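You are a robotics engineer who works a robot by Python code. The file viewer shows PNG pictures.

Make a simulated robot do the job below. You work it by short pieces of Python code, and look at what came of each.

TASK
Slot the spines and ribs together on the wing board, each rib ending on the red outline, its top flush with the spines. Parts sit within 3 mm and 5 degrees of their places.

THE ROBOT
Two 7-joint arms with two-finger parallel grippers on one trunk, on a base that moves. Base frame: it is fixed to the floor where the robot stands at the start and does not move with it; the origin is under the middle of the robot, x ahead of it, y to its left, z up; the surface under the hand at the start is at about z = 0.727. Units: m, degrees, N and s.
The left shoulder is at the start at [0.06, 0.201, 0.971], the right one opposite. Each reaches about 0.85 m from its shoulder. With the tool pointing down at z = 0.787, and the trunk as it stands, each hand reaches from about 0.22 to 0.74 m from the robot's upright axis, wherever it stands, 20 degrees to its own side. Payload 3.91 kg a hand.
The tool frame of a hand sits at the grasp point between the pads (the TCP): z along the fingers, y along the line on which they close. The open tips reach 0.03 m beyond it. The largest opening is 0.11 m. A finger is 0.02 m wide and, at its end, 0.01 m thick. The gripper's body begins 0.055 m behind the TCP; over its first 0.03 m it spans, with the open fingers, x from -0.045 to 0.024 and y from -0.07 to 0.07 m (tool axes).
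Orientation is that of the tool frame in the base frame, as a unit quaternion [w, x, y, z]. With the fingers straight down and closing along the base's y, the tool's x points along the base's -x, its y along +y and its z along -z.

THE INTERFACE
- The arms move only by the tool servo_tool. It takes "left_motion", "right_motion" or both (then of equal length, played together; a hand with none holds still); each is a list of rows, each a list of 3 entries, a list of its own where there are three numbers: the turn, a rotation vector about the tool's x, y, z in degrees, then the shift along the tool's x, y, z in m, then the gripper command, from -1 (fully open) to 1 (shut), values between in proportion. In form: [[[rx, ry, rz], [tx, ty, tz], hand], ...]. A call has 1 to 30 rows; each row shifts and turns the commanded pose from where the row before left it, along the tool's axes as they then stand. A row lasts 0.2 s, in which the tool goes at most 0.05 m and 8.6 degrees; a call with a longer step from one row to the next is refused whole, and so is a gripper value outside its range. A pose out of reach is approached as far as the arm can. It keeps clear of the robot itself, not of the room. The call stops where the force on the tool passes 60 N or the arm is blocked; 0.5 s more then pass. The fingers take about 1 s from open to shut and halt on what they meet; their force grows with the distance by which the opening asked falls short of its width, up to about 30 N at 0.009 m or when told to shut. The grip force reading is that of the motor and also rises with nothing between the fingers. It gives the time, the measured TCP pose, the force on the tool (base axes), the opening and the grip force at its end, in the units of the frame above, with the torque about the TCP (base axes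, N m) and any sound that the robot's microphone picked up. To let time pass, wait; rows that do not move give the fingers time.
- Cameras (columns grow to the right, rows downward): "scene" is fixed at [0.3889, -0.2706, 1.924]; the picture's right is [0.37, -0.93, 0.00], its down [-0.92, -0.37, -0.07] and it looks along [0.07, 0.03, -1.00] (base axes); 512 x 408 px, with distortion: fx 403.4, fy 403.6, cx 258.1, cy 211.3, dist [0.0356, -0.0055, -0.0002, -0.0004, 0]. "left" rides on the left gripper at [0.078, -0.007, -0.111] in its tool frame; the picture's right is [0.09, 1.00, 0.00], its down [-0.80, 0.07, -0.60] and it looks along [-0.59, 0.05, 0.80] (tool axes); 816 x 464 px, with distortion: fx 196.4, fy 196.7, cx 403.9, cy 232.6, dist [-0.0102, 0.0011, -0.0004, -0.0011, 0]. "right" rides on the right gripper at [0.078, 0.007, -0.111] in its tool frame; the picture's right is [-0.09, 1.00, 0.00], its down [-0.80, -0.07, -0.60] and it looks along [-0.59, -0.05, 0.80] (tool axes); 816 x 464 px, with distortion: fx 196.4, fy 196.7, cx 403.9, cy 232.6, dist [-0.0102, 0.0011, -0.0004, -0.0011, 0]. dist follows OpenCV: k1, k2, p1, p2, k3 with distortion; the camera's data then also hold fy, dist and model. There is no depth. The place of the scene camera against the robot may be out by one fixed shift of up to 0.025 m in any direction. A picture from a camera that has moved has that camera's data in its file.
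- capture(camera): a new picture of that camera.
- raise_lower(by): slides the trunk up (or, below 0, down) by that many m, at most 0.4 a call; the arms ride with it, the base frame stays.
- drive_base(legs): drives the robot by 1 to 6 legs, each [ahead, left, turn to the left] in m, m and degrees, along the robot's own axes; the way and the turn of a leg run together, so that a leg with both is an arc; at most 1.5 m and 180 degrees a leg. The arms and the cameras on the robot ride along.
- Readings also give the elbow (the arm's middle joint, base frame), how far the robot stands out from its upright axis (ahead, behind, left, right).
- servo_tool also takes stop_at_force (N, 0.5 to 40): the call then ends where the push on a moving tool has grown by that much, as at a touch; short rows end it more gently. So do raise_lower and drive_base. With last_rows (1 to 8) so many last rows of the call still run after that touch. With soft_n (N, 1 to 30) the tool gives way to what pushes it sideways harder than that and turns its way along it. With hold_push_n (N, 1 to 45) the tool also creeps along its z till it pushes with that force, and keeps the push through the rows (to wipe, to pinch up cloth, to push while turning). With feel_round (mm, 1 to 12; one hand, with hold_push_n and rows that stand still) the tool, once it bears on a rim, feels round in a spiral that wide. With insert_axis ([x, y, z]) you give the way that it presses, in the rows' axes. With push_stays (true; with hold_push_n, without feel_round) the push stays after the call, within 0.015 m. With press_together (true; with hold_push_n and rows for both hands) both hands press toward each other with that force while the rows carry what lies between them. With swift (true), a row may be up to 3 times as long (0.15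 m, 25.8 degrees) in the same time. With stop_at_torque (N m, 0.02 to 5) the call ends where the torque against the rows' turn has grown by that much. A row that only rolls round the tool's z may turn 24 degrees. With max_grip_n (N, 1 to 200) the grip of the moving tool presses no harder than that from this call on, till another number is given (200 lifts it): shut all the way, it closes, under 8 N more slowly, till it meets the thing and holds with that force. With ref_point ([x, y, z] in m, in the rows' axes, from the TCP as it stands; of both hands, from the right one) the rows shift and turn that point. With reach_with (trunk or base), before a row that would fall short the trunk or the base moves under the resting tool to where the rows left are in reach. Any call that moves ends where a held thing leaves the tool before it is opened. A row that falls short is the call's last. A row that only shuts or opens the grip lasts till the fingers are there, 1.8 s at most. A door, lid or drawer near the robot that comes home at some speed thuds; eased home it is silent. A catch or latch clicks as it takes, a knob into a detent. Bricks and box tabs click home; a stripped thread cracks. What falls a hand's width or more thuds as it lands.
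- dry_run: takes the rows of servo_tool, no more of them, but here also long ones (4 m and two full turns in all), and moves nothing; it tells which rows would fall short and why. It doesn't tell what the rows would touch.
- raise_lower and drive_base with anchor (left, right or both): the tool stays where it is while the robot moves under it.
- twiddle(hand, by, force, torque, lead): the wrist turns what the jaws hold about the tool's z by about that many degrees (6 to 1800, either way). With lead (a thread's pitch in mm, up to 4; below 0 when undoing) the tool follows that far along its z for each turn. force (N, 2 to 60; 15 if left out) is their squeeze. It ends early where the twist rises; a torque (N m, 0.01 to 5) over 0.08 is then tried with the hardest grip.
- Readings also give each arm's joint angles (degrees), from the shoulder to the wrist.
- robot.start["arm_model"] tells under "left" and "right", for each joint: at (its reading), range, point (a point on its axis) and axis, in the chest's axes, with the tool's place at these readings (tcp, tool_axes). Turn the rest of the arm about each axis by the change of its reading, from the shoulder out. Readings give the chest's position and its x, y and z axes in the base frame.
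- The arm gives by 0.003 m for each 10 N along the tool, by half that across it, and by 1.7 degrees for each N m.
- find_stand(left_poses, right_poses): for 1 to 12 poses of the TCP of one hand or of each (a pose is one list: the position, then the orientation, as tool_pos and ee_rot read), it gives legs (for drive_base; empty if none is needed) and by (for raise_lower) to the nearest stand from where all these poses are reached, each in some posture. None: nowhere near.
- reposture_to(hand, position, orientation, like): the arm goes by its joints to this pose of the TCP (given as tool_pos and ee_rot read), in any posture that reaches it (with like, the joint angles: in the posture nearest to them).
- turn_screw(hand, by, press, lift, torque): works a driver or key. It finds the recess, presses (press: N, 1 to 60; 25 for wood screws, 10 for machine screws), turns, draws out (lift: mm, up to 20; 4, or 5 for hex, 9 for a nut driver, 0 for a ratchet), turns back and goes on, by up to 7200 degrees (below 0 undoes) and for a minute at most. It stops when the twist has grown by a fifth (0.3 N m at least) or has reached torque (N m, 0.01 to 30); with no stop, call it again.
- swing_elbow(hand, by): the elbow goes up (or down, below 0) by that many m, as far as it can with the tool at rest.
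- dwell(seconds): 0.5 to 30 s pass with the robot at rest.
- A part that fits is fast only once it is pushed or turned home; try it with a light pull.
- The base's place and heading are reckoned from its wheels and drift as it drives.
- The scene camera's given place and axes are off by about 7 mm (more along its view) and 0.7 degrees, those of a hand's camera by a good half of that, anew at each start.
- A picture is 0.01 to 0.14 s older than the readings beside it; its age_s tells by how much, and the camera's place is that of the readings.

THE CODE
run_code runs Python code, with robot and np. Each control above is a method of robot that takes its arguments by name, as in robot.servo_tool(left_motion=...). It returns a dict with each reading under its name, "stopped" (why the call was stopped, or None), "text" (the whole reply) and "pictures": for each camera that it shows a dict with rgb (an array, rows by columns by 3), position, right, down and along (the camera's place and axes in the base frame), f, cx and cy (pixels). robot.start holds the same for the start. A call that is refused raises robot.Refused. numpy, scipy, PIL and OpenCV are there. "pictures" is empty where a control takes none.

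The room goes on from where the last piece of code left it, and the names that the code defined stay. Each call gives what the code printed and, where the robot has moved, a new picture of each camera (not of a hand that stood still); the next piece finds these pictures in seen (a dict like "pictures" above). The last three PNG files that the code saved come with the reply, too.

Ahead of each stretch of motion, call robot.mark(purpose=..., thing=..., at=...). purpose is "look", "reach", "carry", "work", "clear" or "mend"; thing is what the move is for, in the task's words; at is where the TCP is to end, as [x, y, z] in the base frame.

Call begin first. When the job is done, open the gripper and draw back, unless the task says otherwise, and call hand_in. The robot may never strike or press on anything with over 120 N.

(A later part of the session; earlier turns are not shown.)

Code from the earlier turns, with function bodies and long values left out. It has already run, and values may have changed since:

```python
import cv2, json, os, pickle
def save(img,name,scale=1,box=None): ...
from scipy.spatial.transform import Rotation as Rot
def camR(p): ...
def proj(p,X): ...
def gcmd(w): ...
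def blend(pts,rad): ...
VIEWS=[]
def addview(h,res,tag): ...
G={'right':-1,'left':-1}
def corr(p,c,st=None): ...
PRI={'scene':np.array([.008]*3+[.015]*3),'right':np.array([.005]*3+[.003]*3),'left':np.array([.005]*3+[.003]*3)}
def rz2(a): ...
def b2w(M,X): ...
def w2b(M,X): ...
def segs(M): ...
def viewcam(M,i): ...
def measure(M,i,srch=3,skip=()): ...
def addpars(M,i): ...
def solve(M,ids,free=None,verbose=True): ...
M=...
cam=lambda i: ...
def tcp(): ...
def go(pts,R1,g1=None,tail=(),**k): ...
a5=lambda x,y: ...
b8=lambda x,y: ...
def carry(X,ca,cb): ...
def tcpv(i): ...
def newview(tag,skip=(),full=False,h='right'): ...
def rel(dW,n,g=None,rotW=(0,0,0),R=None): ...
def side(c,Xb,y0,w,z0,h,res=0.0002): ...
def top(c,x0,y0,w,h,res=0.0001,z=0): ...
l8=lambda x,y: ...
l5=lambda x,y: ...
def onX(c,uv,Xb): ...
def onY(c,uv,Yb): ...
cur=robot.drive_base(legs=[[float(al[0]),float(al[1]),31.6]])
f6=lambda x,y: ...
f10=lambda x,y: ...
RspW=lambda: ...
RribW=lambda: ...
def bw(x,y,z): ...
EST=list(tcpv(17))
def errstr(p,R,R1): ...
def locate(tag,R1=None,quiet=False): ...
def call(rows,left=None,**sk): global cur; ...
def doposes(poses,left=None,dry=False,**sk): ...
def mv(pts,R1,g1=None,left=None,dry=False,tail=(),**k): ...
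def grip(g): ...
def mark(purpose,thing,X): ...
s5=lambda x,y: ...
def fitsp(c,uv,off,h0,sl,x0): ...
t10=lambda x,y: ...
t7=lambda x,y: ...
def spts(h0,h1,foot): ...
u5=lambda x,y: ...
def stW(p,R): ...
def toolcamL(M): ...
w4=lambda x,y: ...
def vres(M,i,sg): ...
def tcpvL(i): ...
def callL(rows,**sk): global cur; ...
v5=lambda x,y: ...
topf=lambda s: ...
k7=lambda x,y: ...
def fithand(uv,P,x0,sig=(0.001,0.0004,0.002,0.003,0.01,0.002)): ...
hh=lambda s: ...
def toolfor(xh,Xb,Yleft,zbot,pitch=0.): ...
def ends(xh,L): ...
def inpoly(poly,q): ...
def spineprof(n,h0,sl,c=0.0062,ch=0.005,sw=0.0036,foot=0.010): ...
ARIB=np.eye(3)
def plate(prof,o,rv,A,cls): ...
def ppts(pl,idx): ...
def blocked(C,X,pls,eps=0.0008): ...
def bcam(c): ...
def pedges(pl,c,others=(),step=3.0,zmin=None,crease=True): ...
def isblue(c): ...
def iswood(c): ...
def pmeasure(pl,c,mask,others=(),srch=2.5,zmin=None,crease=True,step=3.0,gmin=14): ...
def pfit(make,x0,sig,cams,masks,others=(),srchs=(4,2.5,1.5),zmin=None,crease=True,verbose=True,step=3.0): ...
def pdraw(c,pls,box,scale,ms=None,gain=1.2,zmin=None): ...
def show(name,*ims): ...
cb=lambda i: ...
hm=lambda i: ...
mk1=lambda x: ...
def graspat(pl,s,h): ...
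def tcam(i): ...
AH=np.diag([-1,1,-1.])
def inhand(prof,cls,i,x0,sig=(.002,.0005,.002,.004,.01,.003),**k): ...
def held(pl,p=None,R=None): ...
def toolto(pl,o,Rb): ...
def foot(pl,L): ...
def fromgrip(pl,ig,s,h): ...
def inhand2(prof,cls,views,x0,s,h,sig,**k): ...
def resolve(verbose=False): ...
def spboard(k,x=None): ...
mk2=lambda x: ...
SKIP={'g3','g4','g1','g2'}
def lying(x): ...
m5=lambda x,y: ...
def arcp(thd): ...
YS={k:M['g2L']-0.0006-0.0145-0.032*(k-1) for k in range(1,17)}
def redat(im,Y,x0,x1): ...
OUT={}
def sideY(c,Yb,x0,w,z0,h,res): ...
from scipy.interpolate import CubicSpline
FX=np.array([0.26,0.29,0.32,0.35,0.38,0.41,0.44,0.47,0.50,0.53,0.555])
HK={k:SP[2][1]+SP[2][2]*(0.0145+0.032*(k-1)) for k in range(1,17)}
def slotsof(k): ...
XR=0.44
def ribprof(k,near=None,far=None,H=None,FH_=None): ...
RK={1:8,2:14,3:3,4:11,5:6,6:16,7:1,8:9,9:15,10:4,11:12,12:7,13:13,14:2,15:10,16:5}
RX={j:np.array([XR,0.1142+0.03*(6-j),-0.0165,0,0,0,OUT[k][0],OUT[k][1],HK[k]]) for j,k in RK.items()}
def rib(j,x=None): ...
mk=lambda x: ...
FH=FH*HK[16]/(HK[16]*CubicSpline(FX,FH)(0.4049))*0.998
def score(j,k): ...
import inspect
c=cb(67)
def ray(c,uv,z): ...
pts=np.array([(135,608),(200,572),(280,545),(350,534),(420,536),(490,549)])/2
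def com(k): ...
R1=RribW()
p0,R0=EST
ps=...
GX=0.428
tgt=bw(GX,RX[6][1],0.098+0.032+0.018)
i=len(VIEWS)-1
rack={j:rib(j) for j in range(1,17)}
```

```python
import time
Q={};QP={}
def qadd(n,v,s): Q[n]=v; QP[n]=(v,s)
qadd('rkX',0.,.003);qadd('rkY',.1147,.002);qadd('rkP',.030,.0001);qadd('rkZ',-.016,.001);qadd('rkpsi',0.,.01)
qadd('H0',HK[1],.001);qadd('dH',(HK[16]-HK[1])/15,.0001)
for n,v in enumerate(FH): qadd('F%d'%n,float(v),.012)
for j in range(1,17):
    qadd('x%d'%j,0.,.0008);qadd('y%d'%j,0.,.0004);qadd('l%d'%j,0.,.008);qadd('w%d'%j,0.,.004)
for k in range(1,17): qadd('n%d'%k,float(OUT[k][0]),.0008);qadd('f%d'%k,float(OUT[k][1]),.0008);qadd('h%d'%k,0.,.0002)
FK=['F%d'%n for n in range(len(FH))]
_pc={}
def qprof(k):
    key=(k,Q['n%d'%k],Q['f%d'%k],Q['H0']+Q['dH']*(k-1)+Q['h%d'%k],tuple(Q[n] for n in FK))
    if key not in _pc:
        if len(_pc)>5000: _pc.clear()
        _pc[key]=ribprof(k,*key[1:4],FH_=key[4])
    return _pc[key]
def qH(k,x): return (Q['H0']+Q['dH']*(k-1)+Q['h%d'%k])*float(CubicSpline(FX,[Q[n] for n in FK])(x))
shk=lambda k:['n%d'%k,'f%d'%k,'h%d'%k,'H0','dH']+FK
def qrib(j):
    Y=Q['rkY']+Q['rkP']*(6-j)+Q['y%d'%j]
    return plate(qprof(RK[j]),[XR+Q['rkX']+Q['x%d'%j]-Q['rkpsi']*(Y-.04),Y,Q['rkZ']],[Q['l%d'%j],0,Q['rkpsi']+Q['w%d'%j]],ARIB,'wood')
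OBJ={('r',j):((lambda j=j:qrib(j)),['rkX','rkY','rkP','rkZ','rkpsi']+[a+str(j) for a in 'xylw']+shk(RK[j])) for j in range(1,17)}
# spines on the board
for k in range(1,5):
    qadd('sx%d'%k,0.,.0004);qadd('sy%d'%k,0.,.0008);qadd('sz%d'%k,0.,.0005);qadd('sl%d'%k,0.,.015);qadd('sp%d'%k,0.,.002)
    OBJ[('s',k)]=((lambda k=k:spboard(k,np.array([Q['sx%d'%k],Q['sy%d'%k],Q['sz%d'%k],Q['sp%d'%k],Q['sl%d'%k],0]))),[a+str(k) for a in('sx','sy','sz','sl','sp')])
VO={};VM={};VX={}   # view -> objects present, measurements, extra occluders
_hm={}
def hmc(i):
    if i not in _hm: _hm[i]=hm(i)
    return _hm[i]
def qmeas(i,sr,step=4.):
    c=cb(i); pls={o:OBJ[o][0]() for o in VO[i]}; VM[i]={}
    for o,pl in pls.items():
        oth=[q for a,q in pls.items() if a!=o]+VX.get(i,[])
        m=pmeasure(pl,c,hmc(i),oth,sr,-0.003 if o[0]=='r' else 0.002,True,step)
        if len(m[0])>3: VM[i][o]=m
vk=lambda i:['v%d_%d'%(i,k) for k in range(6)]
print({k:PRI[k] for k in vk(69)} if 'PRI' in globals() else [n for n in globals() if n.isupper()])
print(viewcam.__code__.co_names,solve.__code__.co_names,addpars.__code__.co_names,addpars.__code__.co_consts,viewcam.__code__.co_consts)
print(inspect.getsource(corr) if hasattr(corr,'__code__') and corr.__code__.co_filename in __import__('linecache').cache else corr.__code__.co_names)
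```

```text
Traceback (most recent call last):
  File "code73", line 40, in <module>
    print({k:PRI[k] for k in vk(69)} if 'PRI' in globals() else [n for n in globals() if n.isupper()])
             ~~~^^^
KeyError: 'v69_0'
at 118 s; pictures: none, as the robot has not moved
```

```python
print(len(VIEWS),[(k,PRI[k]) for k in list(PRI)[-14:]], [k for k in M if k.startswith('v69')])
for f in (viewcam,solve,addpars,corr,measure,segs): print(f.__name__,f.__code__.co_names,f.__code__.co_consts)
```

```text
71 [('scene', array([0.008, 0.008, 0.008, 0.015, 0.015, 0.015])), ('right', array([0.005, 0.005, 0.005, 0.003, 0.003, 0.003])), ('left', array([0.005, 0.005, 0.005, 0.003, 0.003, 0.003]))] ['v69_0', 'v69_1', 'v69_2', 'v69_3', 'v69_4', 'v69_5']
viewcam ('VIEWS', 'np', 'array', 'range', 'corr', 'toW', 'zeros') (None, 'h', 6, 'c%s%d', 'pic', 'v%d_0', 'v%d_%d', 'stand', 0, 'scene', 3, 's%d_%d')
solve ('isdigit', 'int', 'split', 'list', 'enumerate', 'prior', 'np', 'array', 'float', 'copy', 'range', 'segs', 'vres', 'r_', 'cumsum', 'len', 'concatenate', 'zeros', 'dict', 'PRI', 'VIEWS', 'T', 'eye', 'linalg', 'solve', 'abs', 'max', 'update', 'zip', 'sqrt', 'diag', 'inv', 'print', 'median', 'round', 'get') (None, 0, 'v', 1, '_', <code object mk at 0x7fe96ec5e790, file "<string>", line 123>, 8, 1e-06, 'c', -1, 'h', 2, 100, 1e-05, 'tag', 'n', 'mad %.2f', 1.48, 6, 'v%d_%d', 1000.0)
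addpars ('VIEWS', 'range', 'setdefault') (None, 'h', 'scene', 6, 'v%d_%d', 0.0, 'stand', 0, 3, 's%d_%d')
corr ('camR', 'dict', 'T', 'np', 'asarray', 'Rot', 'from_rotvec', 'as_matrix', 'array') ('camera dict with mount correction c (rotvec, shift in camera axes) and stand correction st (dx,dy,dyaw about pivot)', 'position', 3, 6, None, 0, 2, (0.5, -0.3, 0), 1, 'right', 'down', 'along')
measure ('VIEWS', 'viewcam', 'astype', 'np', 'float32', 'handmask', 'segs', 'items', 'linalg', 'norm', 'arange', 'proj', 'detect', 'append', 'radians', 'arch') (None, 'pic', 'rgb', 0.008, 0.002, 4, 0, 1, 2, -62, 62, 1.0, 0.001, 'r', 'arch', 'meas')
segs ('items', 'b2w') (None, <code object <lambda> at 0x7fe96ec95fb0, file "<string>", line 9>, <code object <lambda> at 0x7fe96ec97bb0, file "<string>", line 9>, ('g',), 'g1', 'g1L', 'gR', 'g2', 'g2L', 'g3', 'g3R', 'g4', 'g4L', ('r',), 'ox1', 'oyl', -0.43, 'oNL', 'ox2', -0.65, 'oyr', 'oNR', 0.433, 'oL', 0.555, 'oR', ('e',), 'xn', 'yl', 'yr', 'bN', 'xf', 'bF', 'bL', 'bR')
at 118 s; pictures: none, as the robot has not moved
```

```python
VSIG=np.array([.002,.002,.002,.001,.001,.001])
def qba(ids,freeq,freev,sr=2.,its=4,verbose=True,vs=1.):
    names=list(freeq)+[n for i in freev for n in vk(i)]; ix={n:a for a,n in enumerate(names)}
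    x0=np.array([QP[n][0] for n in freeq]+[0.]*(6*len(freev))); sg=np.r_[[QP[n][1] for n in freeq],np.tile(VSIG*vs,len(freev))]
    get=lambda n:Q[n] if n in Q else M[n]
    def put(n,v):
        if n in Q: Q[n]=v
        else: M[n]=v
    SG=segs(M)
    for it in range(its):
        x=np.array([get(n) for n in names]); H=np.diag(1/sg**2); b=(x-x0)/sg**2; st={}
        var={}
        for o in set(o for i in ids for o in VM[i]):
            f,ks=OBJ[o]; v=[(None,f())]
            for n in ks:
                if n in ix: Q[n]+=1e-6; v.append((ix[n],f())); Q[n]-=1e-6
            var[o]=v
        for i in ids:
            c=cb(i); cs=[]
            if i in freev:
                for n in vk(i): M[n]+=1e-6; cs.append((ix[n],cb(i))); M[n]-=1e-6
            rs=[]
            for o,m in VM[i].items():
                X=ppts(var[o][0][1],m[0]); e=lambda c,X:((proj(c,X)-m[1])*m[2]).sum(1)/.4; r=e(c,X); rs.append(r*.4)
                cols=[(a,e(c,ppts(pl,m[0]))) for a,pl in var[o][1:]]+[(a,e(q,X)) for a,q in cs]
                if not cols: continue
                I=[a for a,_ in cols]; J=np.stack([(q-r)/1e-6 for _,q in cols],1); w=.5/(1+(r/(sr*.7))**2)
                H[np.ix_(I,I)]+=J.T@(J*w[:,None]); b[I]+=J.T@(w*r)
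            nl=0
            if i in freev and VIEWS[i].get('meas'):
                r=vres(M,i,SG); I=[ix[n] for n in vk(i)]; J=[]; nl=len(r)
                for n in vk(i): M[n]+=1e-6; J.append((vres(M,i,SG)-r)/1e-6); M[n]-=1e-6
                J=np.array(J).T/.3; r=r/.3; w=.5/(1+(r/1.5)**2); H[np.ix_(I,I)]+=J.T@(J*w[:,None]); b[I]+=J.T@(w*r)
            rs=np.concatenate(rs) if rs else np.zeros(1); st[i]=(len(rs),nl,round(float(np.median(np.abs(rs))*1.48),2))
        d=np.linalg.solve(H,b)
        for n,v in zip(names,x-d): put(n,float(v))
    if verbose:
        for i in ids: print('  v',i,VIEWS[i]['tag'],st[i],(np.array([M.get(n,0) for n in vk(i)])*1e3).round(1))
    return dict(zip(names,np.sqrt(np.diag(np.linalg.inv(H)))))
allr=[('r',j) for j in range(1,17)]
for i in (1,2,3,17,18,21,55,68,69):
    VO[i]=list(allr)
VO[69]+=[('s',1),('s',2),('s',3)]
measure(M,69,3,skip=SKIP)
t=time.time()
for i in VO: qmeas(i,3); print(i,VIEWS[i]['tag'],sum(len(m[0]) for m in VM[i].values()),len(VIEWS[i].get('meas',[])),w2b(M,cam(i)['position']).round(2))
print(time.time()-t)
```

```text
1 start 705 278 [ 0.23 -0.3   0.41]
2 start 1102 275 [0.41 0.   0.36]
3 in1 445 116 [ 0.57 -0.13  0.28]
17 stand1 180 210 [ 0.47 -0.18  0.24]
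18 stand1 711 54 [0.39 0.07 0.44]
21 parked 530 0 [0.19 0.46 0.45]
55 hover_s2 0 87 [ 0.71 -0.53  0.23]
68 rack 577 6 [0.19 0.47 0.45]
69 hover_r16 1528 90 [0.35 0.12 0.26]
2.5989439487457275
at 118 s; pictures: none, as the robot has not moved
```

```python
for i in(55,21): VO.pop(i); VM.pop(i)
Msave=dict(M)
RID=[1,2,3,17,18,68,69]
rq=[n for n in Q if n[0]!='s']
for sr in (2.5,1.5,1.2):
    for i in RID: qmeas(i,sr)
    sd=qba(RID,rq,RID,sr,verbose=sr<1.3)
def qrep():
    print({n:(round(Q[n]*1e3,2),round(sd.get(n,0)*1e3,2)) for n in('rkX','rkY','rkP','rkZ','rkpsi','H0','dH')},np.round([Q[n] for n in FK],3))
    for j in range(1,17):
        k=RK[j]; print(j,k,'x y lean yaw',[round(Q[a+str(j)]*1e3,1) for a in 'xylw'],'sdx %.2f'%(sd.get('x%d'%j,0)*1e3),'near far h',[round((Q[a+str(k)]-QP[a+str(k)][0])*1e3,1) for a in 'nfh'],sum(len(VM[i].get(('r',j),[[]])[0]) for i in VM))
qrep()
def qdraw(i,box,scale,extra=()):
    return pdraw(cb(i),[OBJ[o][0]() for o in VO[i]]+list(extra),box,scale)
show('a.png',qdraw(69,(100,0,716,300),2.5))
print(errstr(*tcpv(69),RribW()))
```

```text
v 1 start (685, 327, 0.18) [-1.4 -1.3  0.6  0.7 -0.4 -1.6]
  v 2 start (1053, 305, 0.12) [ 0.9 -1.5  0.9  0.2  0.9 -0.8]
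  v 3 in1 (439, 130, 0.18) [ 0.   1.   1.6  0.9  1.2 -1.2]
  v 17 stand1 (181, 210, 0.2) [ 0.9 -0.1  0.5 -0.2 -0.1 -0.6]
  v 18 stand1 (688, 54, 0.11) [ 0.1 -1.5 -2.1  1.5  1.3 -0.6]
  v 68 rack (545, 6, 0.15) [ 0.4 -0.1 -1.6  2.8  0.5 -1. ]
  v 69 hover_r16 (1503, 90, 0.17) [ 0.2 -0.5 -0.1  1.8  0.6  0.1]
{'rkX': (-0.02, np.float64(0.23)), 'rkY': (115.41, np.float64(0.17)), 'rkP': (30.07, np.float64(0.03)), 'rkZ': (-16.65, np.float64(0.3)), 'rkpsi': (-0.09, np.float64(0.9)), 'H0': (38.8, np.float64(0.37)), 'dH': (4.94, np.float64(0.02))} [0.587 0.716 0.824 0.907 0.967 1.002 1.015 0.982 0.879 0.711 0.52 ]
1 8 x y lean yaw [-0.2, -0.0, -1.6, -0.6] sdx 0.45 near far h [0.2, -0.2, 0.1] 154
2 13 x y lean yaw [-0.1, -0.0, -1.7, -1.3] sdx 0.29 near far h [0.3, -0.6, 0.1] 429
3 3 x y lean yaw [-0.3, 0.1, -0.1, -0.9] sdx 0.40 near far h [-0.3, 0.0, -0.0] 224
4 11 x y lean yaw [-0.1, 0.1, -0.5, -1.1] sdx 0.31 near far h [-0.1, 0.0, 0.0] 317
5 6 x y lean yaw [0.0, 0.0, -1.3, -0.4] sdx 0.46 near far h [-0.2, 0.0, 0.1] 186
6 16 x y lean yaw [0.0, 0.0, -0.8, -0.9] sdx 0.26 near far h [0.3, 0.5, 0.1] 479
7 1 x y lean yaw [-0.1, -0.0, -0.7, -0.4] sdx 0.53 near far h [-0.1, -0.1, 0.0] 135
8 9 x y lean yaw [-0.1, 0.0, -1.6, -1.4] sdx 0.41 near far h [0.2, 0.0, 0.0] 174
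9 14 x y lean yaw [-0.1, 0.0, -0.8, 0.1] sdx 0.25 near far h [-0.1, -0.1, -0.0] 444
10 4 x y lean yaw [-0.1, -0.0, -1.1, -0.6] sdx 0.44 near far h [-0.0, -0.1, 0.0] 147
11 12 x y lean yaw [0.0, -0.1, -2.7, 0.1] sdx 0.28 near far h [0.1, -0.1, -0.0] 408
12 7 x y lean yaw [0.2, 0.0, -0.2, -0.6] sdx 0.33 near far h [0.5, -0.2, -0.0] 233
13 15 x y lean yaw [0.0, -0.0, -0.4, 0.3] sdx 0.26 near far h [0.5, -0.3, -0.2] 628
14 2 x y lean yaw [0.5, 0.1, 1.2, 0.2] sdx 0.51 near far h [-0.2, 0.8, -0.1] 169
15 10 x y lean yaw [0.1, -0.0, -1.0, 0.1] sdx 0.32 near far h [-0.2, -0.2, -0.1] 403
16 5 x y lean yaw [0.2, -0.0, -2.2, 0.0] sdx 0.45 near far h [-0.0, -0.2, -0.1] 313
board [427.3 115.5 149.8] rot [ 0.05 -0.07  0.12]
at 118 s; pictures: a.png
```

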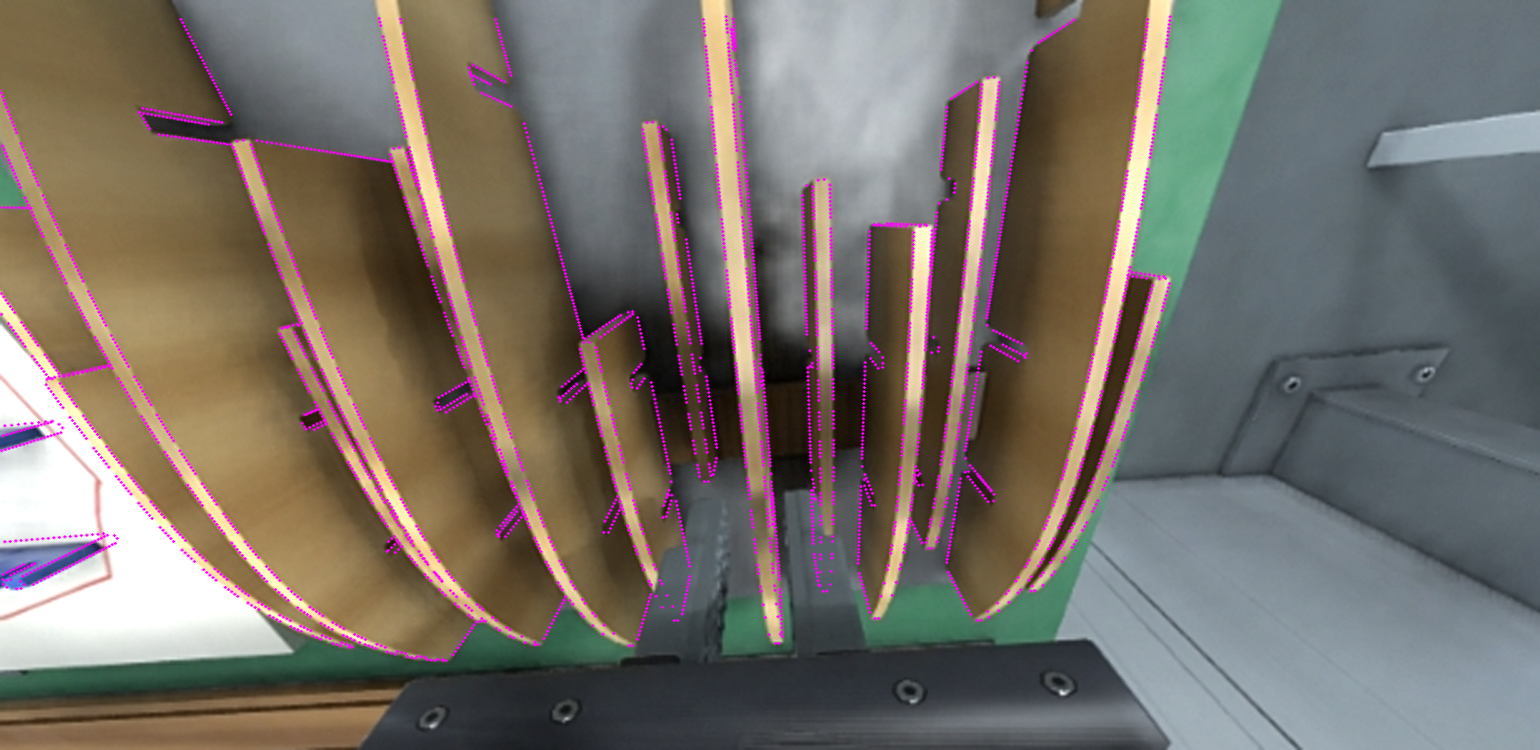

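```python
for j in range(1,17):   # the ribs stand alike in the comb
    QP['x%d'%j]=(0.,.0003)
RACK=set(range(1,17)); PLACED=[]; JK={RK[j]:j for j in RK}
def plan2(p0,R0,pts,R1,g0,g1=None,rad=.03,vmax=.049,acc=.011,alat=.02,slow0=None,slow1=None,gr=(0.2,0.8),rot=(0,1),nmax=30):
    c=blend([p0]+list(pts),rad); s=np.r_[0,np.cumsum(np.linalg.norm(np.diff(c,axis=0),axis=1))]; L=s[-1]
    u=np.linspace(0,L,max(int(L/.001),20)); P=np.stack([np.interp(u,s,c[:,k]) for k in range(3)],1); ds=u[1]
    from scipy.ndimage import gaussian_filter1d as gf
    T=np.gradient(P,ds,axis=0); kap=np.linalg.norm(np.gradient(gf(T,4,axis=0,mode='nearest'),ds,axis=0),axis=1)
    for f in (1,1.2,1.5,1.9,2.4,3):
        v=np.minimum(vmax,np.sqrt(alat*f/(kap+1e-6)))
        if slow0: v[u<slow0[0]]=np.minimum(v[u<slow0[0]],slow0[1])
        if slow1: v[u>L-slow1[0]]=np.minimum(v[u>L-slow1[0]],slow1[1])
        v[0]=v[-1]=.002
        for a in range(1,len(v)): v[a]=min(v[a],np.sqrt(v[a-1]**2+2*acc*f*ds))
        for a in range(len(v)-2,-1,-1): v[a]=min(v[a],np.sqrt(v[a+1]**2+2*acc*f*ds))
        t=np.r_[0,np.cumsum(2*ds/(v[1:]+v[:-1]))]; N=int(np.ceil(t[-1]))
        if N<=nmax: break
    fs=np.interp(np.arange(1,N+1)/N*t[-1],t,u); rv=Rot.from_matrix(R0.T@R1).as_rotvec(); g1=g0 if g1 is None else g1
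    cl=lambda a,r:float(np.clip((a/L-r[0])/(r[1]-r[0]),0,1))
    return [(np.array([np.interp(a,u,P[:,k]) for k in range(3)]),R0@Rot.from_rotvec(rv*cl(a,rot)).as_matrix(),g0+(g1-g0)*cl(a,gr)) for a in fs]
def qloc(tag,objs,extra=(),free=(),srs=(3.5,2,1.3),lines=True,R1=None):
    addview('right',cur,tag); i=len(VIEWS)-1; addpars(M,i); VO[i]=list(objs); VX[i]=list(extra() if callable(extra) else extra)
    for sr in srs:
        if lines: measure(M,i,max(sr,2.5),skip=SKIP)
        qmeas(i,sr); s_=qba([i],list(free),[i],sr,verbose=sr==srs[-1])
    p,R=tcpv(i); print('   ',errstr(p,R,RribW()),'vs reckoned',((p-EST[0])@rz2(M['bpsi'])*1e3).round(1),'sd',(np.array([s_[n] for n in vk(i)])*1e3).round(1))
    EST[:]=[p,R]; return i
gx=lambda k:float(np.clip(com(k)[0],.426,.45))
def grasp(k):
    j=JK[k]; pl=qrib(j); X=gx(k); h=max(qH(k,X)-.001,0.048)
    tgt=bw(X,pl['o'][1]-Q['l%d'%j]*h,pl['o'][2]+h)
    mark('reach','rib %d'%k,tgt)
    ps=plan2(EST[0],EST[1],[tgt+[0,0,(EST[0][2]-tgt[2])*.65],tgt],RribW(),G['right'],rad=.01,vmax=.022,rot=(0,.4))
    doposes(ps+[(ps[-1][0],ps[-1][1],1.)])
EST[:]=tcpv(69)
grasp(16)
i=qloc('grip_r16',[('r',j) for j in RACK if j!=6],extra=[qrib(6)])
show('a.png',qdraw(i,(100,0,716,300),2.5,[qrib(6)]))
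```

```text
t 119.9 rows 6 F [-0.5 -0.   1.1] T [ 0.07 -0.03  0.01] w 0.0055 gf 30.4 j [-38  66  -7  80 -14  46  68] chest 1.0508
  v 71 grip_r16 (1189, 46, 0.18) [ 0.8  0.9 -0.3  0.5 -0.  -0.8]
    board [426.4 115.2  96.1] rot [-0.02 -0.05 -0.4 ] vs reckoned [ 0.4 -0.3 -0.7] sd [0.4 0.2 0.2 0.  0.1 0. ]
at 120 s; pictures: scene, right, a.png
```

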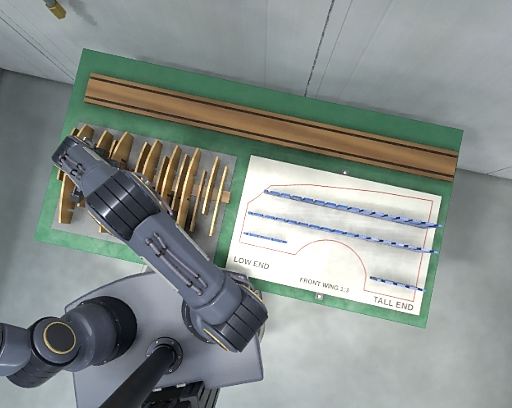

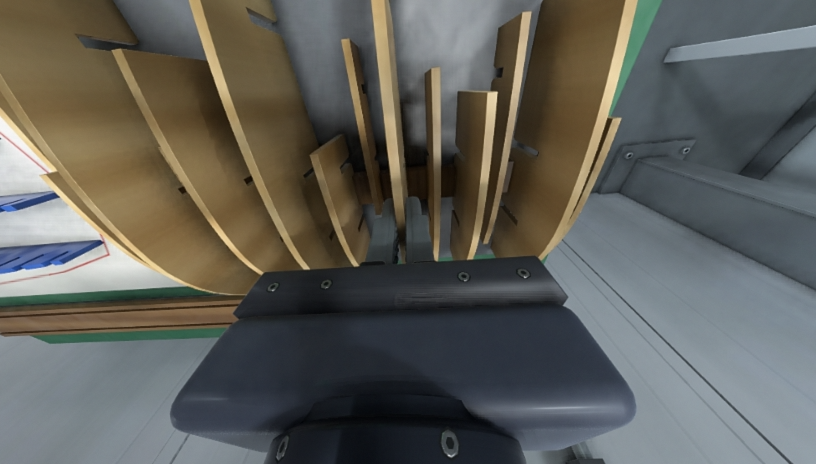

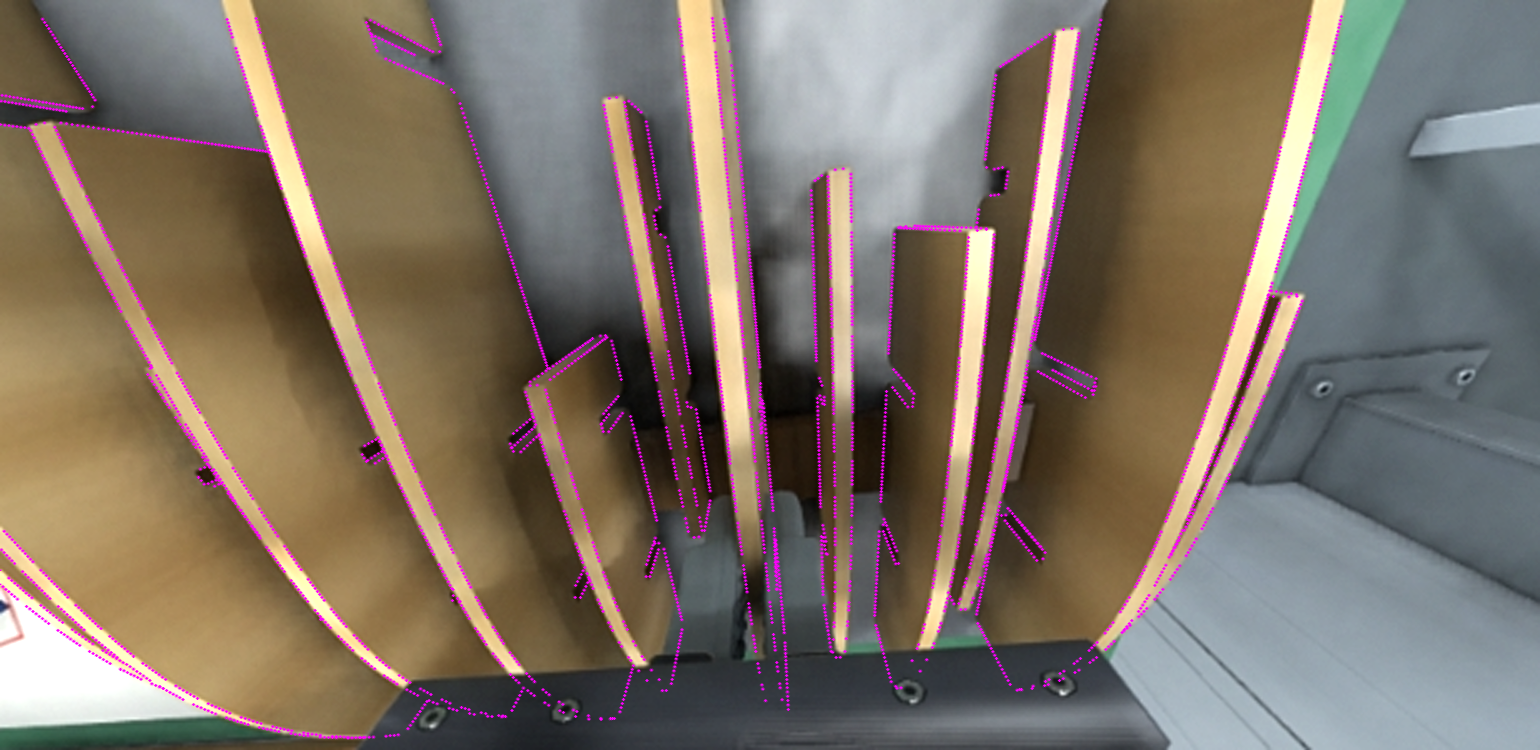

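```python
HD={}
def takeup(k,ig):
    j=JK[k]; pl=qrib(j); s=gx(k)-XR; h=qH(k,gx(k))-.015
    x0=fromgrip(pl,ig,s,h); print('   in hand',(x0*1e3).round(1)); x0[[1,3,5]]=0
    HD.update(k=k,s=s,h=h,x0=x0,ig=ig); RACK.discard(j)
    HD['pl']=plate(qprof(k),x0[:3]-Rot.from_rotvec(x0[3:]).as_matrix()@AH@[s,0,h],x0[3:],AH,'wood')
def slotY(k):
    ks=[n for n,ok in((4,k>=13),(3,k<=4),(2,True),(1,k>=2)) if ok]
    return [(M['g%d'%n],YS[k]+Q['sy%d'%n]) for n in ks]
def ribtarget(k,z,dx=0.,dy=0.):
    S=np.array(slotY(k)); b=np.polyfit(S[:,0]-XR,S[:,1],1) if k>=13 or 2<=k<=4 else (0.,S[:,1].mean())
    return toolto(HD['pl'],np.array([XR+dx,b[1]+dy,z]),rz2(b[0])@ARIB)
def obst():
    o=[(Q['rkY']+Q['rkP']*(6-j),Q['rkZ']+qH(RK[j],.435)) for j in RACK]+[(YS[k],qH(k,.435)) for k in PLACED]
    return o+[(y,qH(1,.405)+(YS[1]-y)/.032*Q['dH']) for y in np.arange(-.275,-.79,-.005)]
def carry(k,dry=False):
    p0,R0=EST; o=held(HD['pl'])['o']; Yj=o[1]
    zt=max([z for y,z in obst() if YS[k]-.004<y<Yj and y>-.25]+[0.03]); zh=qH(k,.405)+.008
    z1=zt+.016; z2=zh+.012; p1,R1=ribtarget(k,zh); off=w2b(M,p0)-o; bx=.045 if k>=13 else (.0)
    Bp=lambda x,y,z:b2w(M,np.array([x,y,z])+off)
    pts=[Bp(o[0],Yj,o[2]+.03),Bp(o[0]+bx*.3,Yj,z1)] if bx else [Bp(o[0],Yj,z1)]; rad=[.02,.03] if bx else [.03]
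    if bx: pts+=[Bp(XR+bx,min(-.22,Yj-.1),z1+.003),Bp(XR+bx,-.45,max(z1,z2-.012))]; rad+=[.1,.1]
    elif z1>z2+.01 and YS[k]<-.33: pts+=[Bp(XR,-.22,z1)]; rad+=[.05]
    pts+=[Bp(XR,YS[k],max(z2,z1-.03) if (z1>z2+.01 and YS[k]<-.33) else max(z1,z2)),p1]; rad+=[.025]
    ps=plan2(p0,R0,pts,R1,1.,rad=rad,slow0=(.012,.012),rot=(.2,.8))
    c=np.array([held(HD['pl'],p,R)['o'] for p,R,_ in [(p0,R0,1)]+ps]); d=np.concatenate([np.linspace(a,b,20) for a,b in zip(c[:-1],c[1:])])
    cl=min([q[2]-z for y,z in obst() for q in d[np.abs(d[:,1]-y)<.012]]); print('   rows',len(ps),'least clearance %.1f mm'%(cl*1e3))
    if dry: print((c*1e3).round(0).astype(int).tolist()); return doposes(ps,dry=True)
    assert cl>.004
    mark('carry','rib %d'%k,ribtarget(k,0)[0]); doposes(ps)
takeup(16,71); carry(16,dry=True)
```

```text
in hand [ 0.4  0.3 13.3  0.4  0.9 -5.9]
   rows 27 least clearance 6.5 mm
[[440, 115, -17], [440, 115, -9], [440, 115, 5], [442, 115, 29], [447, 115, 63], [451, 113, 92], [455, 99, 107], [458, 70, 109], [461, 31, 110], [466, -17, 110], [470, -65, 110], [475, -112, 111], [479, -160, 111], [482, -208, 112], [484, -256, 113], [485, -304, 115], [485, -352, 117], [484, -400, 119], [482, -448, 121], [478, -495, 122], [472, -543, 124], [465, -591, 126], [459, -638, 128], [452, -685, 130], [447, -723, 131], [443, -751, 132], [440, -768, 127], [440, -771, 121]]
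every row is in reach
at 120 s; pictures: scene
```

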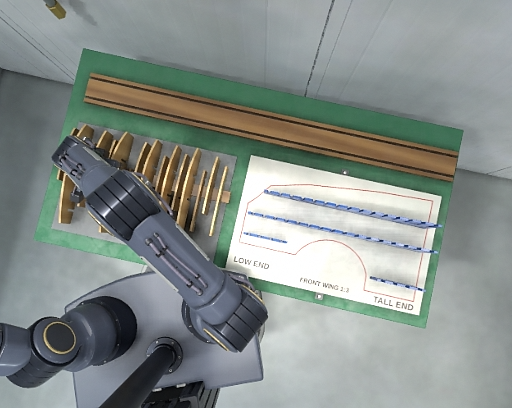

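```python
carry(16)
SPO=[('s',n) for n in (1,2,3,4)]
def hover(k,free=True):
    fr=[a+str(n) for a in('sy','sl') for n in (1,2,3,4)] if free else []
    i=qloc('hover_k%d'%k,SPO+[('p',q) for q in PLACED],extra=lambda:[held(HD['pl'])],free=fr)
    print('   spines',{n:round(Q[n]*1e3,1) for n in fr})
    mask=hmc(i)
    HD['pl'],x,m=inhand2(qprof(k),'wood',[i],HD['x0'],HD['s'],HD['h'],[.0001,.0005,.0001,.004,.0005,.005],srchs=(2.5,1.5,1.2))
    _,xl,_=inhand2(qprof(k),'wood',[i],x,HD['s'],HD['h'],[.004,.0005,.004,.004,.02,.005],srchs=(2.5,1.5,1.2))
    q=held(HD['pl']); print('   rib foot',[((q['o']+q['R']@[x_-XR,0,0])*1e3).round(1).tolist() for x_,_ in slotY(k)],'slots',(np.array(slotY(k))*1e3).round(1).tolist())
    return i
if not cur['stopped']:
    i=hover(16); show('a.png',qdraw(i,(100,0,716,300),2.5,[held(HD['pl'])]))
```

```text
rows 27 least clearance 6.5 mm
t 121.8 rows 27 F [-0.   0.5 -0.5] T [0.   0.   0.02] w 0.0002 gf 23.0 j [-39  53  -6  79 -13  61  65] chest 1.0513
    ['stopped in row 8 (right hand): the held thing left the tool; the commanded pose is now the measured one']
at 122 s; pictures: scene, right
```

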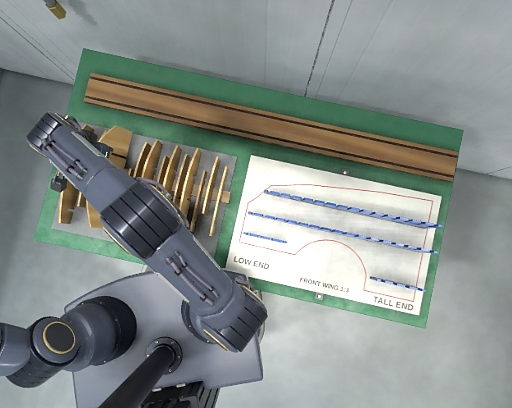

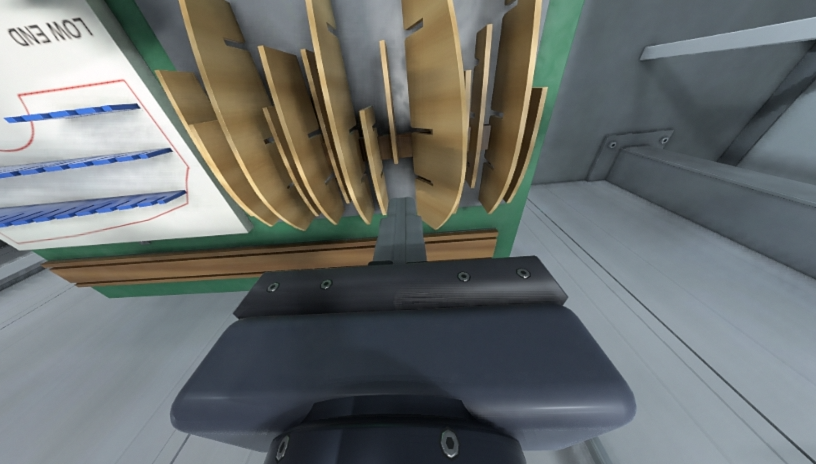

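```python
print(cur['text'])
addview('right',cur,'dropped_r16'); iD=len(VIEWS)-1; addpars(M,iD)
addview('left',cur,'dropped_r16'); addpars(M,iD+1)
addview('scene',cur,'dropped_r16'); VIEWS[-1]['stand']=0
for i in (7,8,23,24,25,44,45,49,50,51,56,57,58,63,64,71,iD):
    r=VIEWS[i]['res']; print(i,VIEWS[i]['tag'],r.get('time'),(w2b(M,tcpv(i)[0])*1e3).round(0),r.get('right_gripper_width'),r.get('right_grip_force'),r.get('right_joint angles'),r.get('right_contact_force'),r.get('right_wrist_torque'))
save(VIEWS[iD]['pic']['rgb'],'a.png',3.5,(220,0,620,290)); save(VIEWS[iD+1]['pic']['rgb'],'l.png',4,(0,0,360,280))
```

```text
time: 121.8
left_tool_pos: [0.1839, 0.5398, 1.0507]
left_ee_rot: [-0.001, -0.209, 0.978, -0.001]
left_contact_force: [-0.5, -0.1, 0.9]
left_wrist_torque: [0.03, -0.02, 0.0]
left_gripper_width: 0.1078
left_grip_force: 0.0
left_joint angles: [24.6, 24.8, -7.0, 66.3, -14.6, 79.0, -36.2]
left_elbow: [0.0332, 0.2707, 1.3178]
right_tool_pos: [0.4248, 0.1711, 0.9441]
right_ee_rot: [0.0, -0.074, 0.997, -0.002]
right_contact_force: [-0.1, 0.5, -0.5]
right_wrist_torque: [0.0, 0.0, 0.02]
right_gripper_width: 0.0002
right_grip_force: 23.0
right_joint angles: [-39.2, 52.6, -6.4, 78.8, -13.0, 61.1, 65.2]
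right_elbow: [0.3477, -0.0936, 1.3018]
right joints allow a turn about the tool's z of: [150.0, -260.0]
trunk travel left (down, up): [-0.494, 0.096]
robot x, y, heading: [0.0617, -0.1385, 31.2]
stands out: [0.527, 0.287, 0.583, 0.296]
chest position: [0.061, -0.1345, 1.0513]
chest axes: [[0.8538, 0.5205, -0.0024], [-0.5205, 0.8538, -0.0022], [0.0009, 0.0031, 1.0]]
stopped in row 8 (right hand): the held thing left the tool; the commanded pose is now the measured one
7 grip_s3 7.1 [ 641. -200.   42.] 0.0051 30.0 [-11.6, 75.6, -6.4, 37.0, -14.2, 71.7, 96.0] [-0.1, 0.5, 0.1] [-0.03, 0.03, -0.01]
8 hover_g3 10.1 [ 345. -338.   80.] 0.0047 30.3 [-2.1, 26.0, -14.0, 115.8, -22.7, 37.3, 88.3] [0.3, 0.0, 0.8] [0.01, 0.03, -0.02]
23 grip_s4 25.2 [699. -21.  71.] 0.0053 29.2 [-9.4, 77.2, -15.1, 41.4, -5.9, 64.1, 121.0] [0.1, -0.1, -0.2] [0.01, -0.02, -0.04]
24 lift_s4 26.4 [699. -21.  86.] 0.0052 29.8 [-10.0, 75.6, -15.2, 41.9, -5.9, 65.3, 120.9] [0.8, -0.2, -1.3] [0.0, 0.0, 0.01]
25 hover_g4 28.0 [ 660. -135.  160.] 0.0 23.3 [-8.0, 51.5, -15.9, 72.5, -9.3, 56.6, 115.7] [-0.2, -0.2, -0.4] [0.01, -0.03, 0.01]
44 regripped 57.1 [ 511. -377.  261.] 0.0054 30.1 [-0.5, 7.3, -26.9, 109.4, -17.2, 56.1, 95.0] [-1.7, 0.3, -0.6] [0.02, 0.01, 0.02]
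45 hover_g4 64.0 [ 301. -722.   88.] 0.0054 29.9 [71.9, 31.7, -31.1, 96.8, 30.1, 38.4, -5.3] [-0.1, -0.7, 0.3] [-0.01, 0.01, -0.01]
49 grip_s1 73.8 [ 640. -613.   54.] 0.0062 30.0 [39.5, 55.4, -32.5, 59.5, 19.1, 53.8, 47.7] [0.8, 0.7, 0.6] [-0.02, -0.1, 0.05]
50 lift_s1 75.3 [ 639. -612.   71.] 0.0062 30.1 [38.7, 53.5, -33.0, 60.2, 18.5, 55.1, 48.0] [0.7, 1.0, -1.2] [-0.02, -0.01, -0.01]
51 hover_g1 78.5 [ 476. -578.   80.] 0.0062 29.8 [37.9, 33.6, -33.4, 101.8, 17.3, 32.2, 35.3] [0.6, 0.0, -2.3] [-0.01, -0.01, -0.04]
56 grip_s2 88.0 [ 700. -609.   55.] 0.0058 30.1 [41.2, 64.3, -32.3, 38.7, 18.5, 64.8, 54.3] [-0.1, -0.1, -1.2] [0.0, 0.0, -0.04]
57 lift_s2 89.4 [ 700. -610.   71.] 0.0058 30.3 [40.6, 62.5, -32.5, 39.5, 18.1, 65.8, 54.2] [-0.1, -0.7, -1.0] [0.0, -0.03, 0.0]
58 hover_g2 92.0 [ 591. -591.  205.] 0.0003 23.7 [28.3, 32.6, -37.9, 75.4, 10.4, 60.5, 49.6] [-0.3, -0.8, 0.3] [0.0, 0.03, -0.02]
63 grip_s2b 102.7 [ 622. -593.   51.] 0.0054 30.0 [37.3, 52.2, -31.8, 68.3, 17.8, 48.0, 47.9] [-1.1, -0.2, -0.1] [-0.02, -0.01, 0.04]
64 hover_g2 108.2 [ 405. -569.   86.] 0.0054 29.6 [41.9, 26.8, -33.4, 114.2, 18.1, 25.2, 27.2] [-0.7, 0.3, -3.2] [-0.01, -0.03, -0.03]
71 grip_r16 119.9 [426. 115.  96.] 0.0055 30.4 [-37.9, 66.4, -6.6, 79.9, -14.4, 46.2, 68.5] [-0.5, -0.1, 1.1] [0.07, -0.02, 0.01]
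72 dropped_r16 121.8 [442.  99. 220.] 0.0002 23.0 [-39.2, 52.6, -6.4, 78.8, -13.0, 61.1, 65.2] [-0.1, 0.5, -0.5] [0.0, 0.0, 0.02]
at 122 s; pictures: a.png, l.png
```

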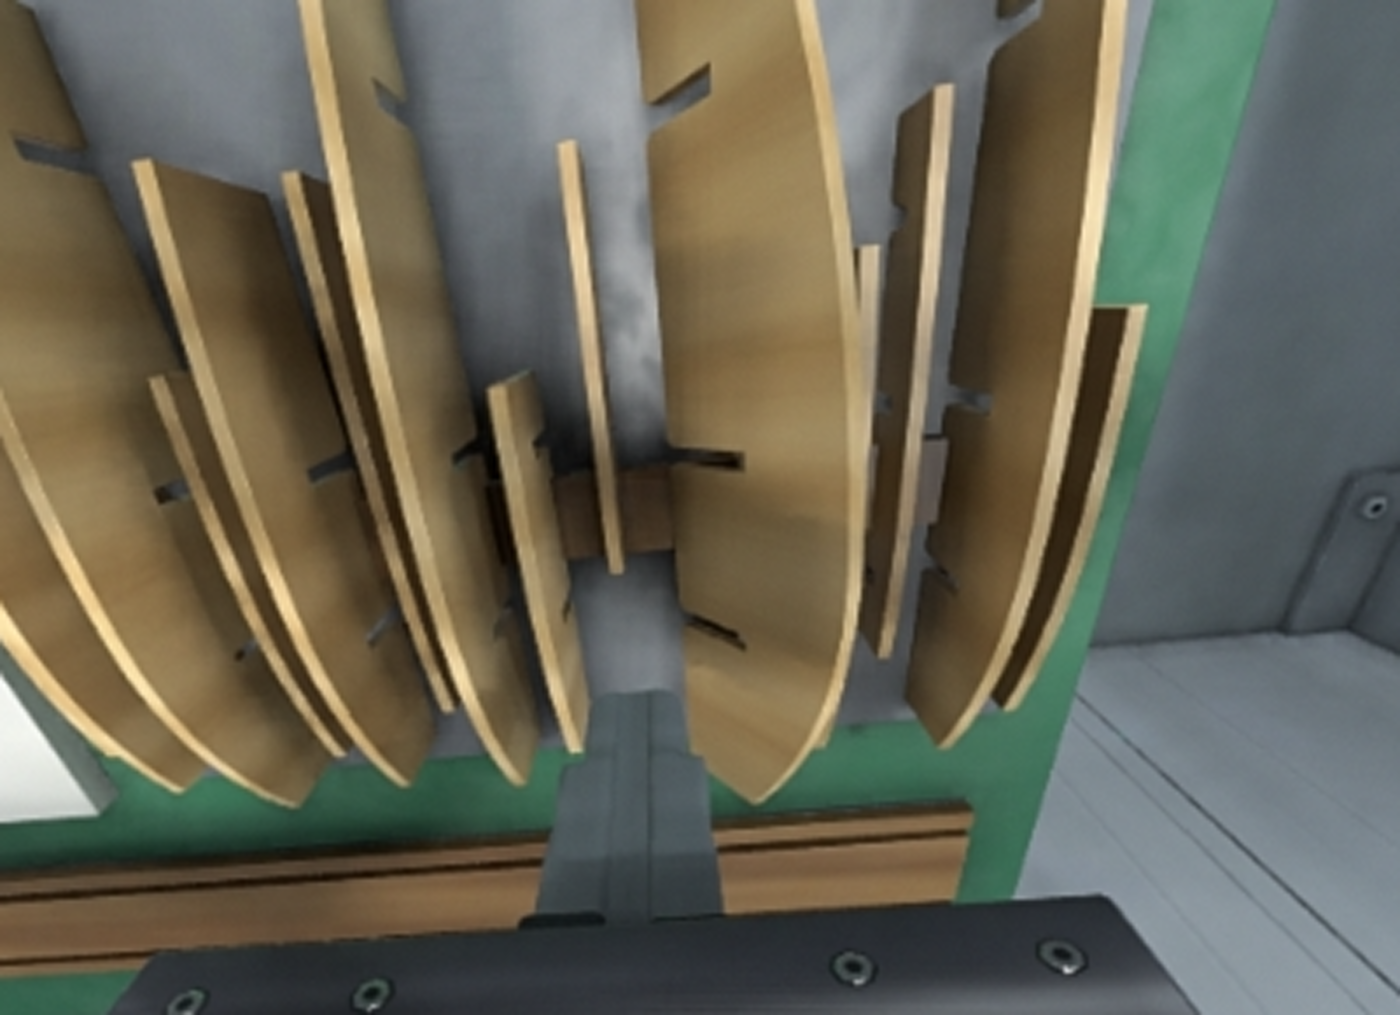

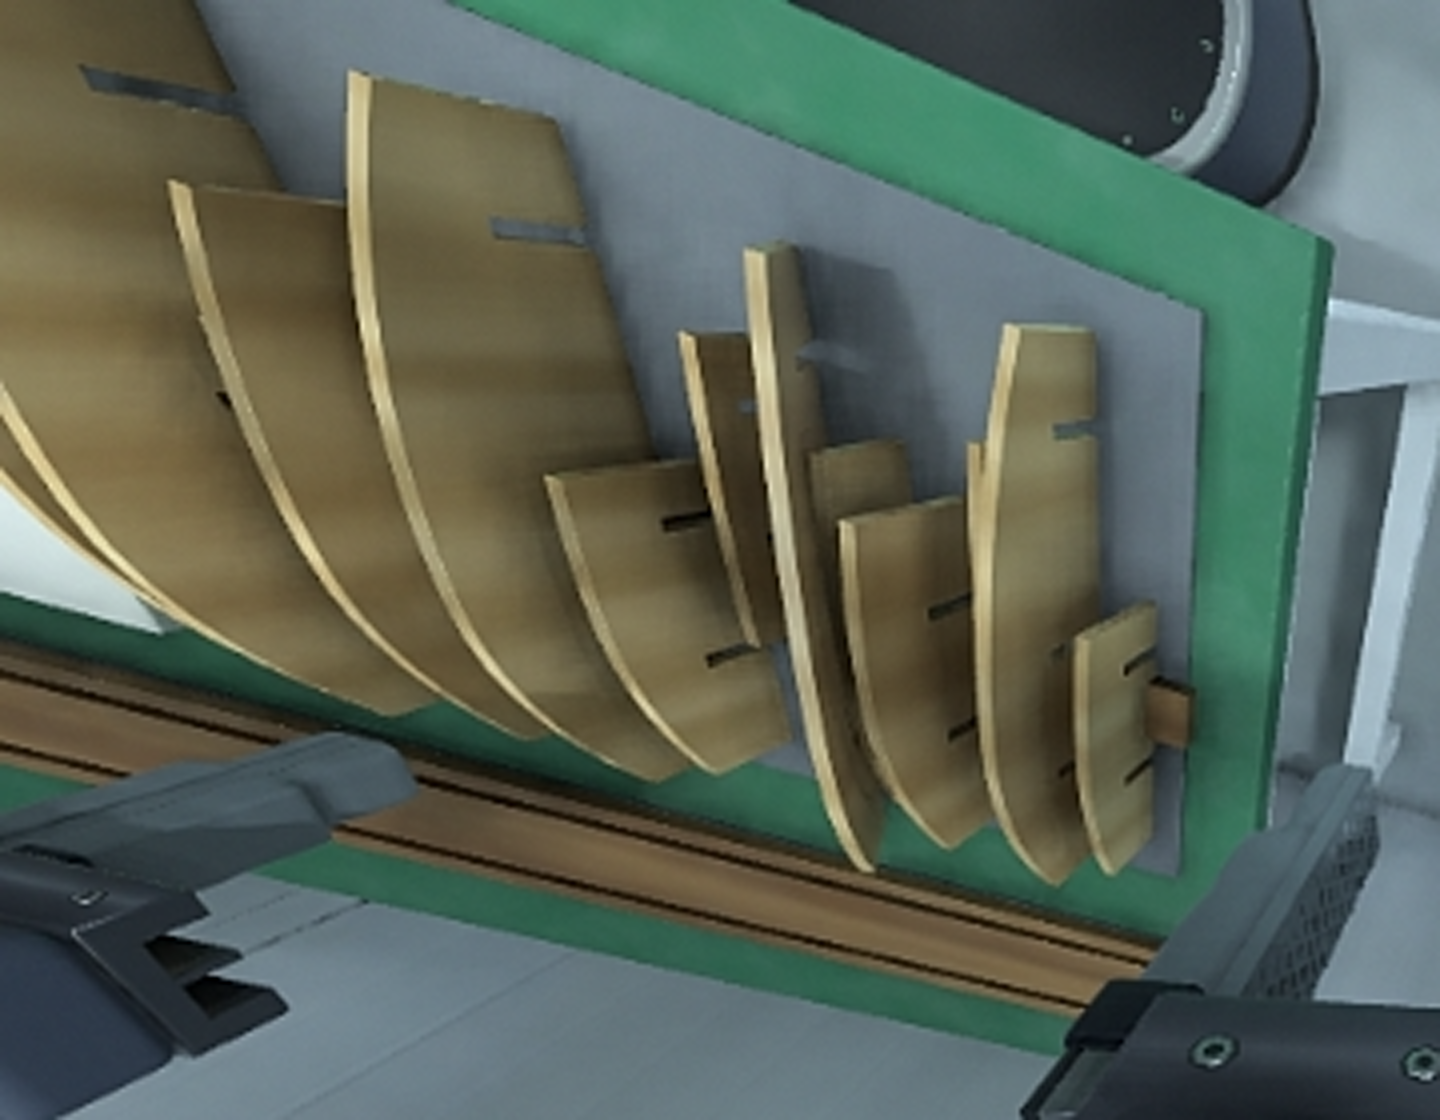

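```python
RACK.discard(6)
for i in (iD,iD+1):
    VO[i]=[('r',j) for j in RACK]; VX[i]=[plate(qprof(16),[.45,.113,-.005],[-.35,0,0],ARIB,'wood')]
    for sr in (3.5,2,1.3):
        measure(M,i,max(sr,2.5),skip=SKIP); qmeas(i,sr); qba([i],[],[i],sr,verbose=sr<1.5)
EST[:]=tcpv(iD); print(errstr(*EST,RribW()))
mk=lambda x:plate(qprof(16),x[:3],x[3:],ARIB,'wood')
oth=[qrib(j) for j in RACK]
x0=np.array([.45,.113,-.005,-.38,0,0])
show('a.png',pdraw(cb(iD),oth+[mk(x0)],(220,0,620,290),3.5)); show('l.png',pdraw(cb(iD+1),oth+[mk(x0)],(0,0,360,280),4))
```

```text
v 72 dropped_r16 (962, 157, 0.14) [ 0.2 -0.9 -0.3  0.7  0.4  0.2]
  v 73 dropped_r16 (475, 6, 0.18) [ 0.  -1.6 -1.2  2.6  1.2 -0.3]
board [442.1  99.6 219.6] rot [-0.25 -0.03 -0.45]
at 122 s; pictures: a.png, l.png
```

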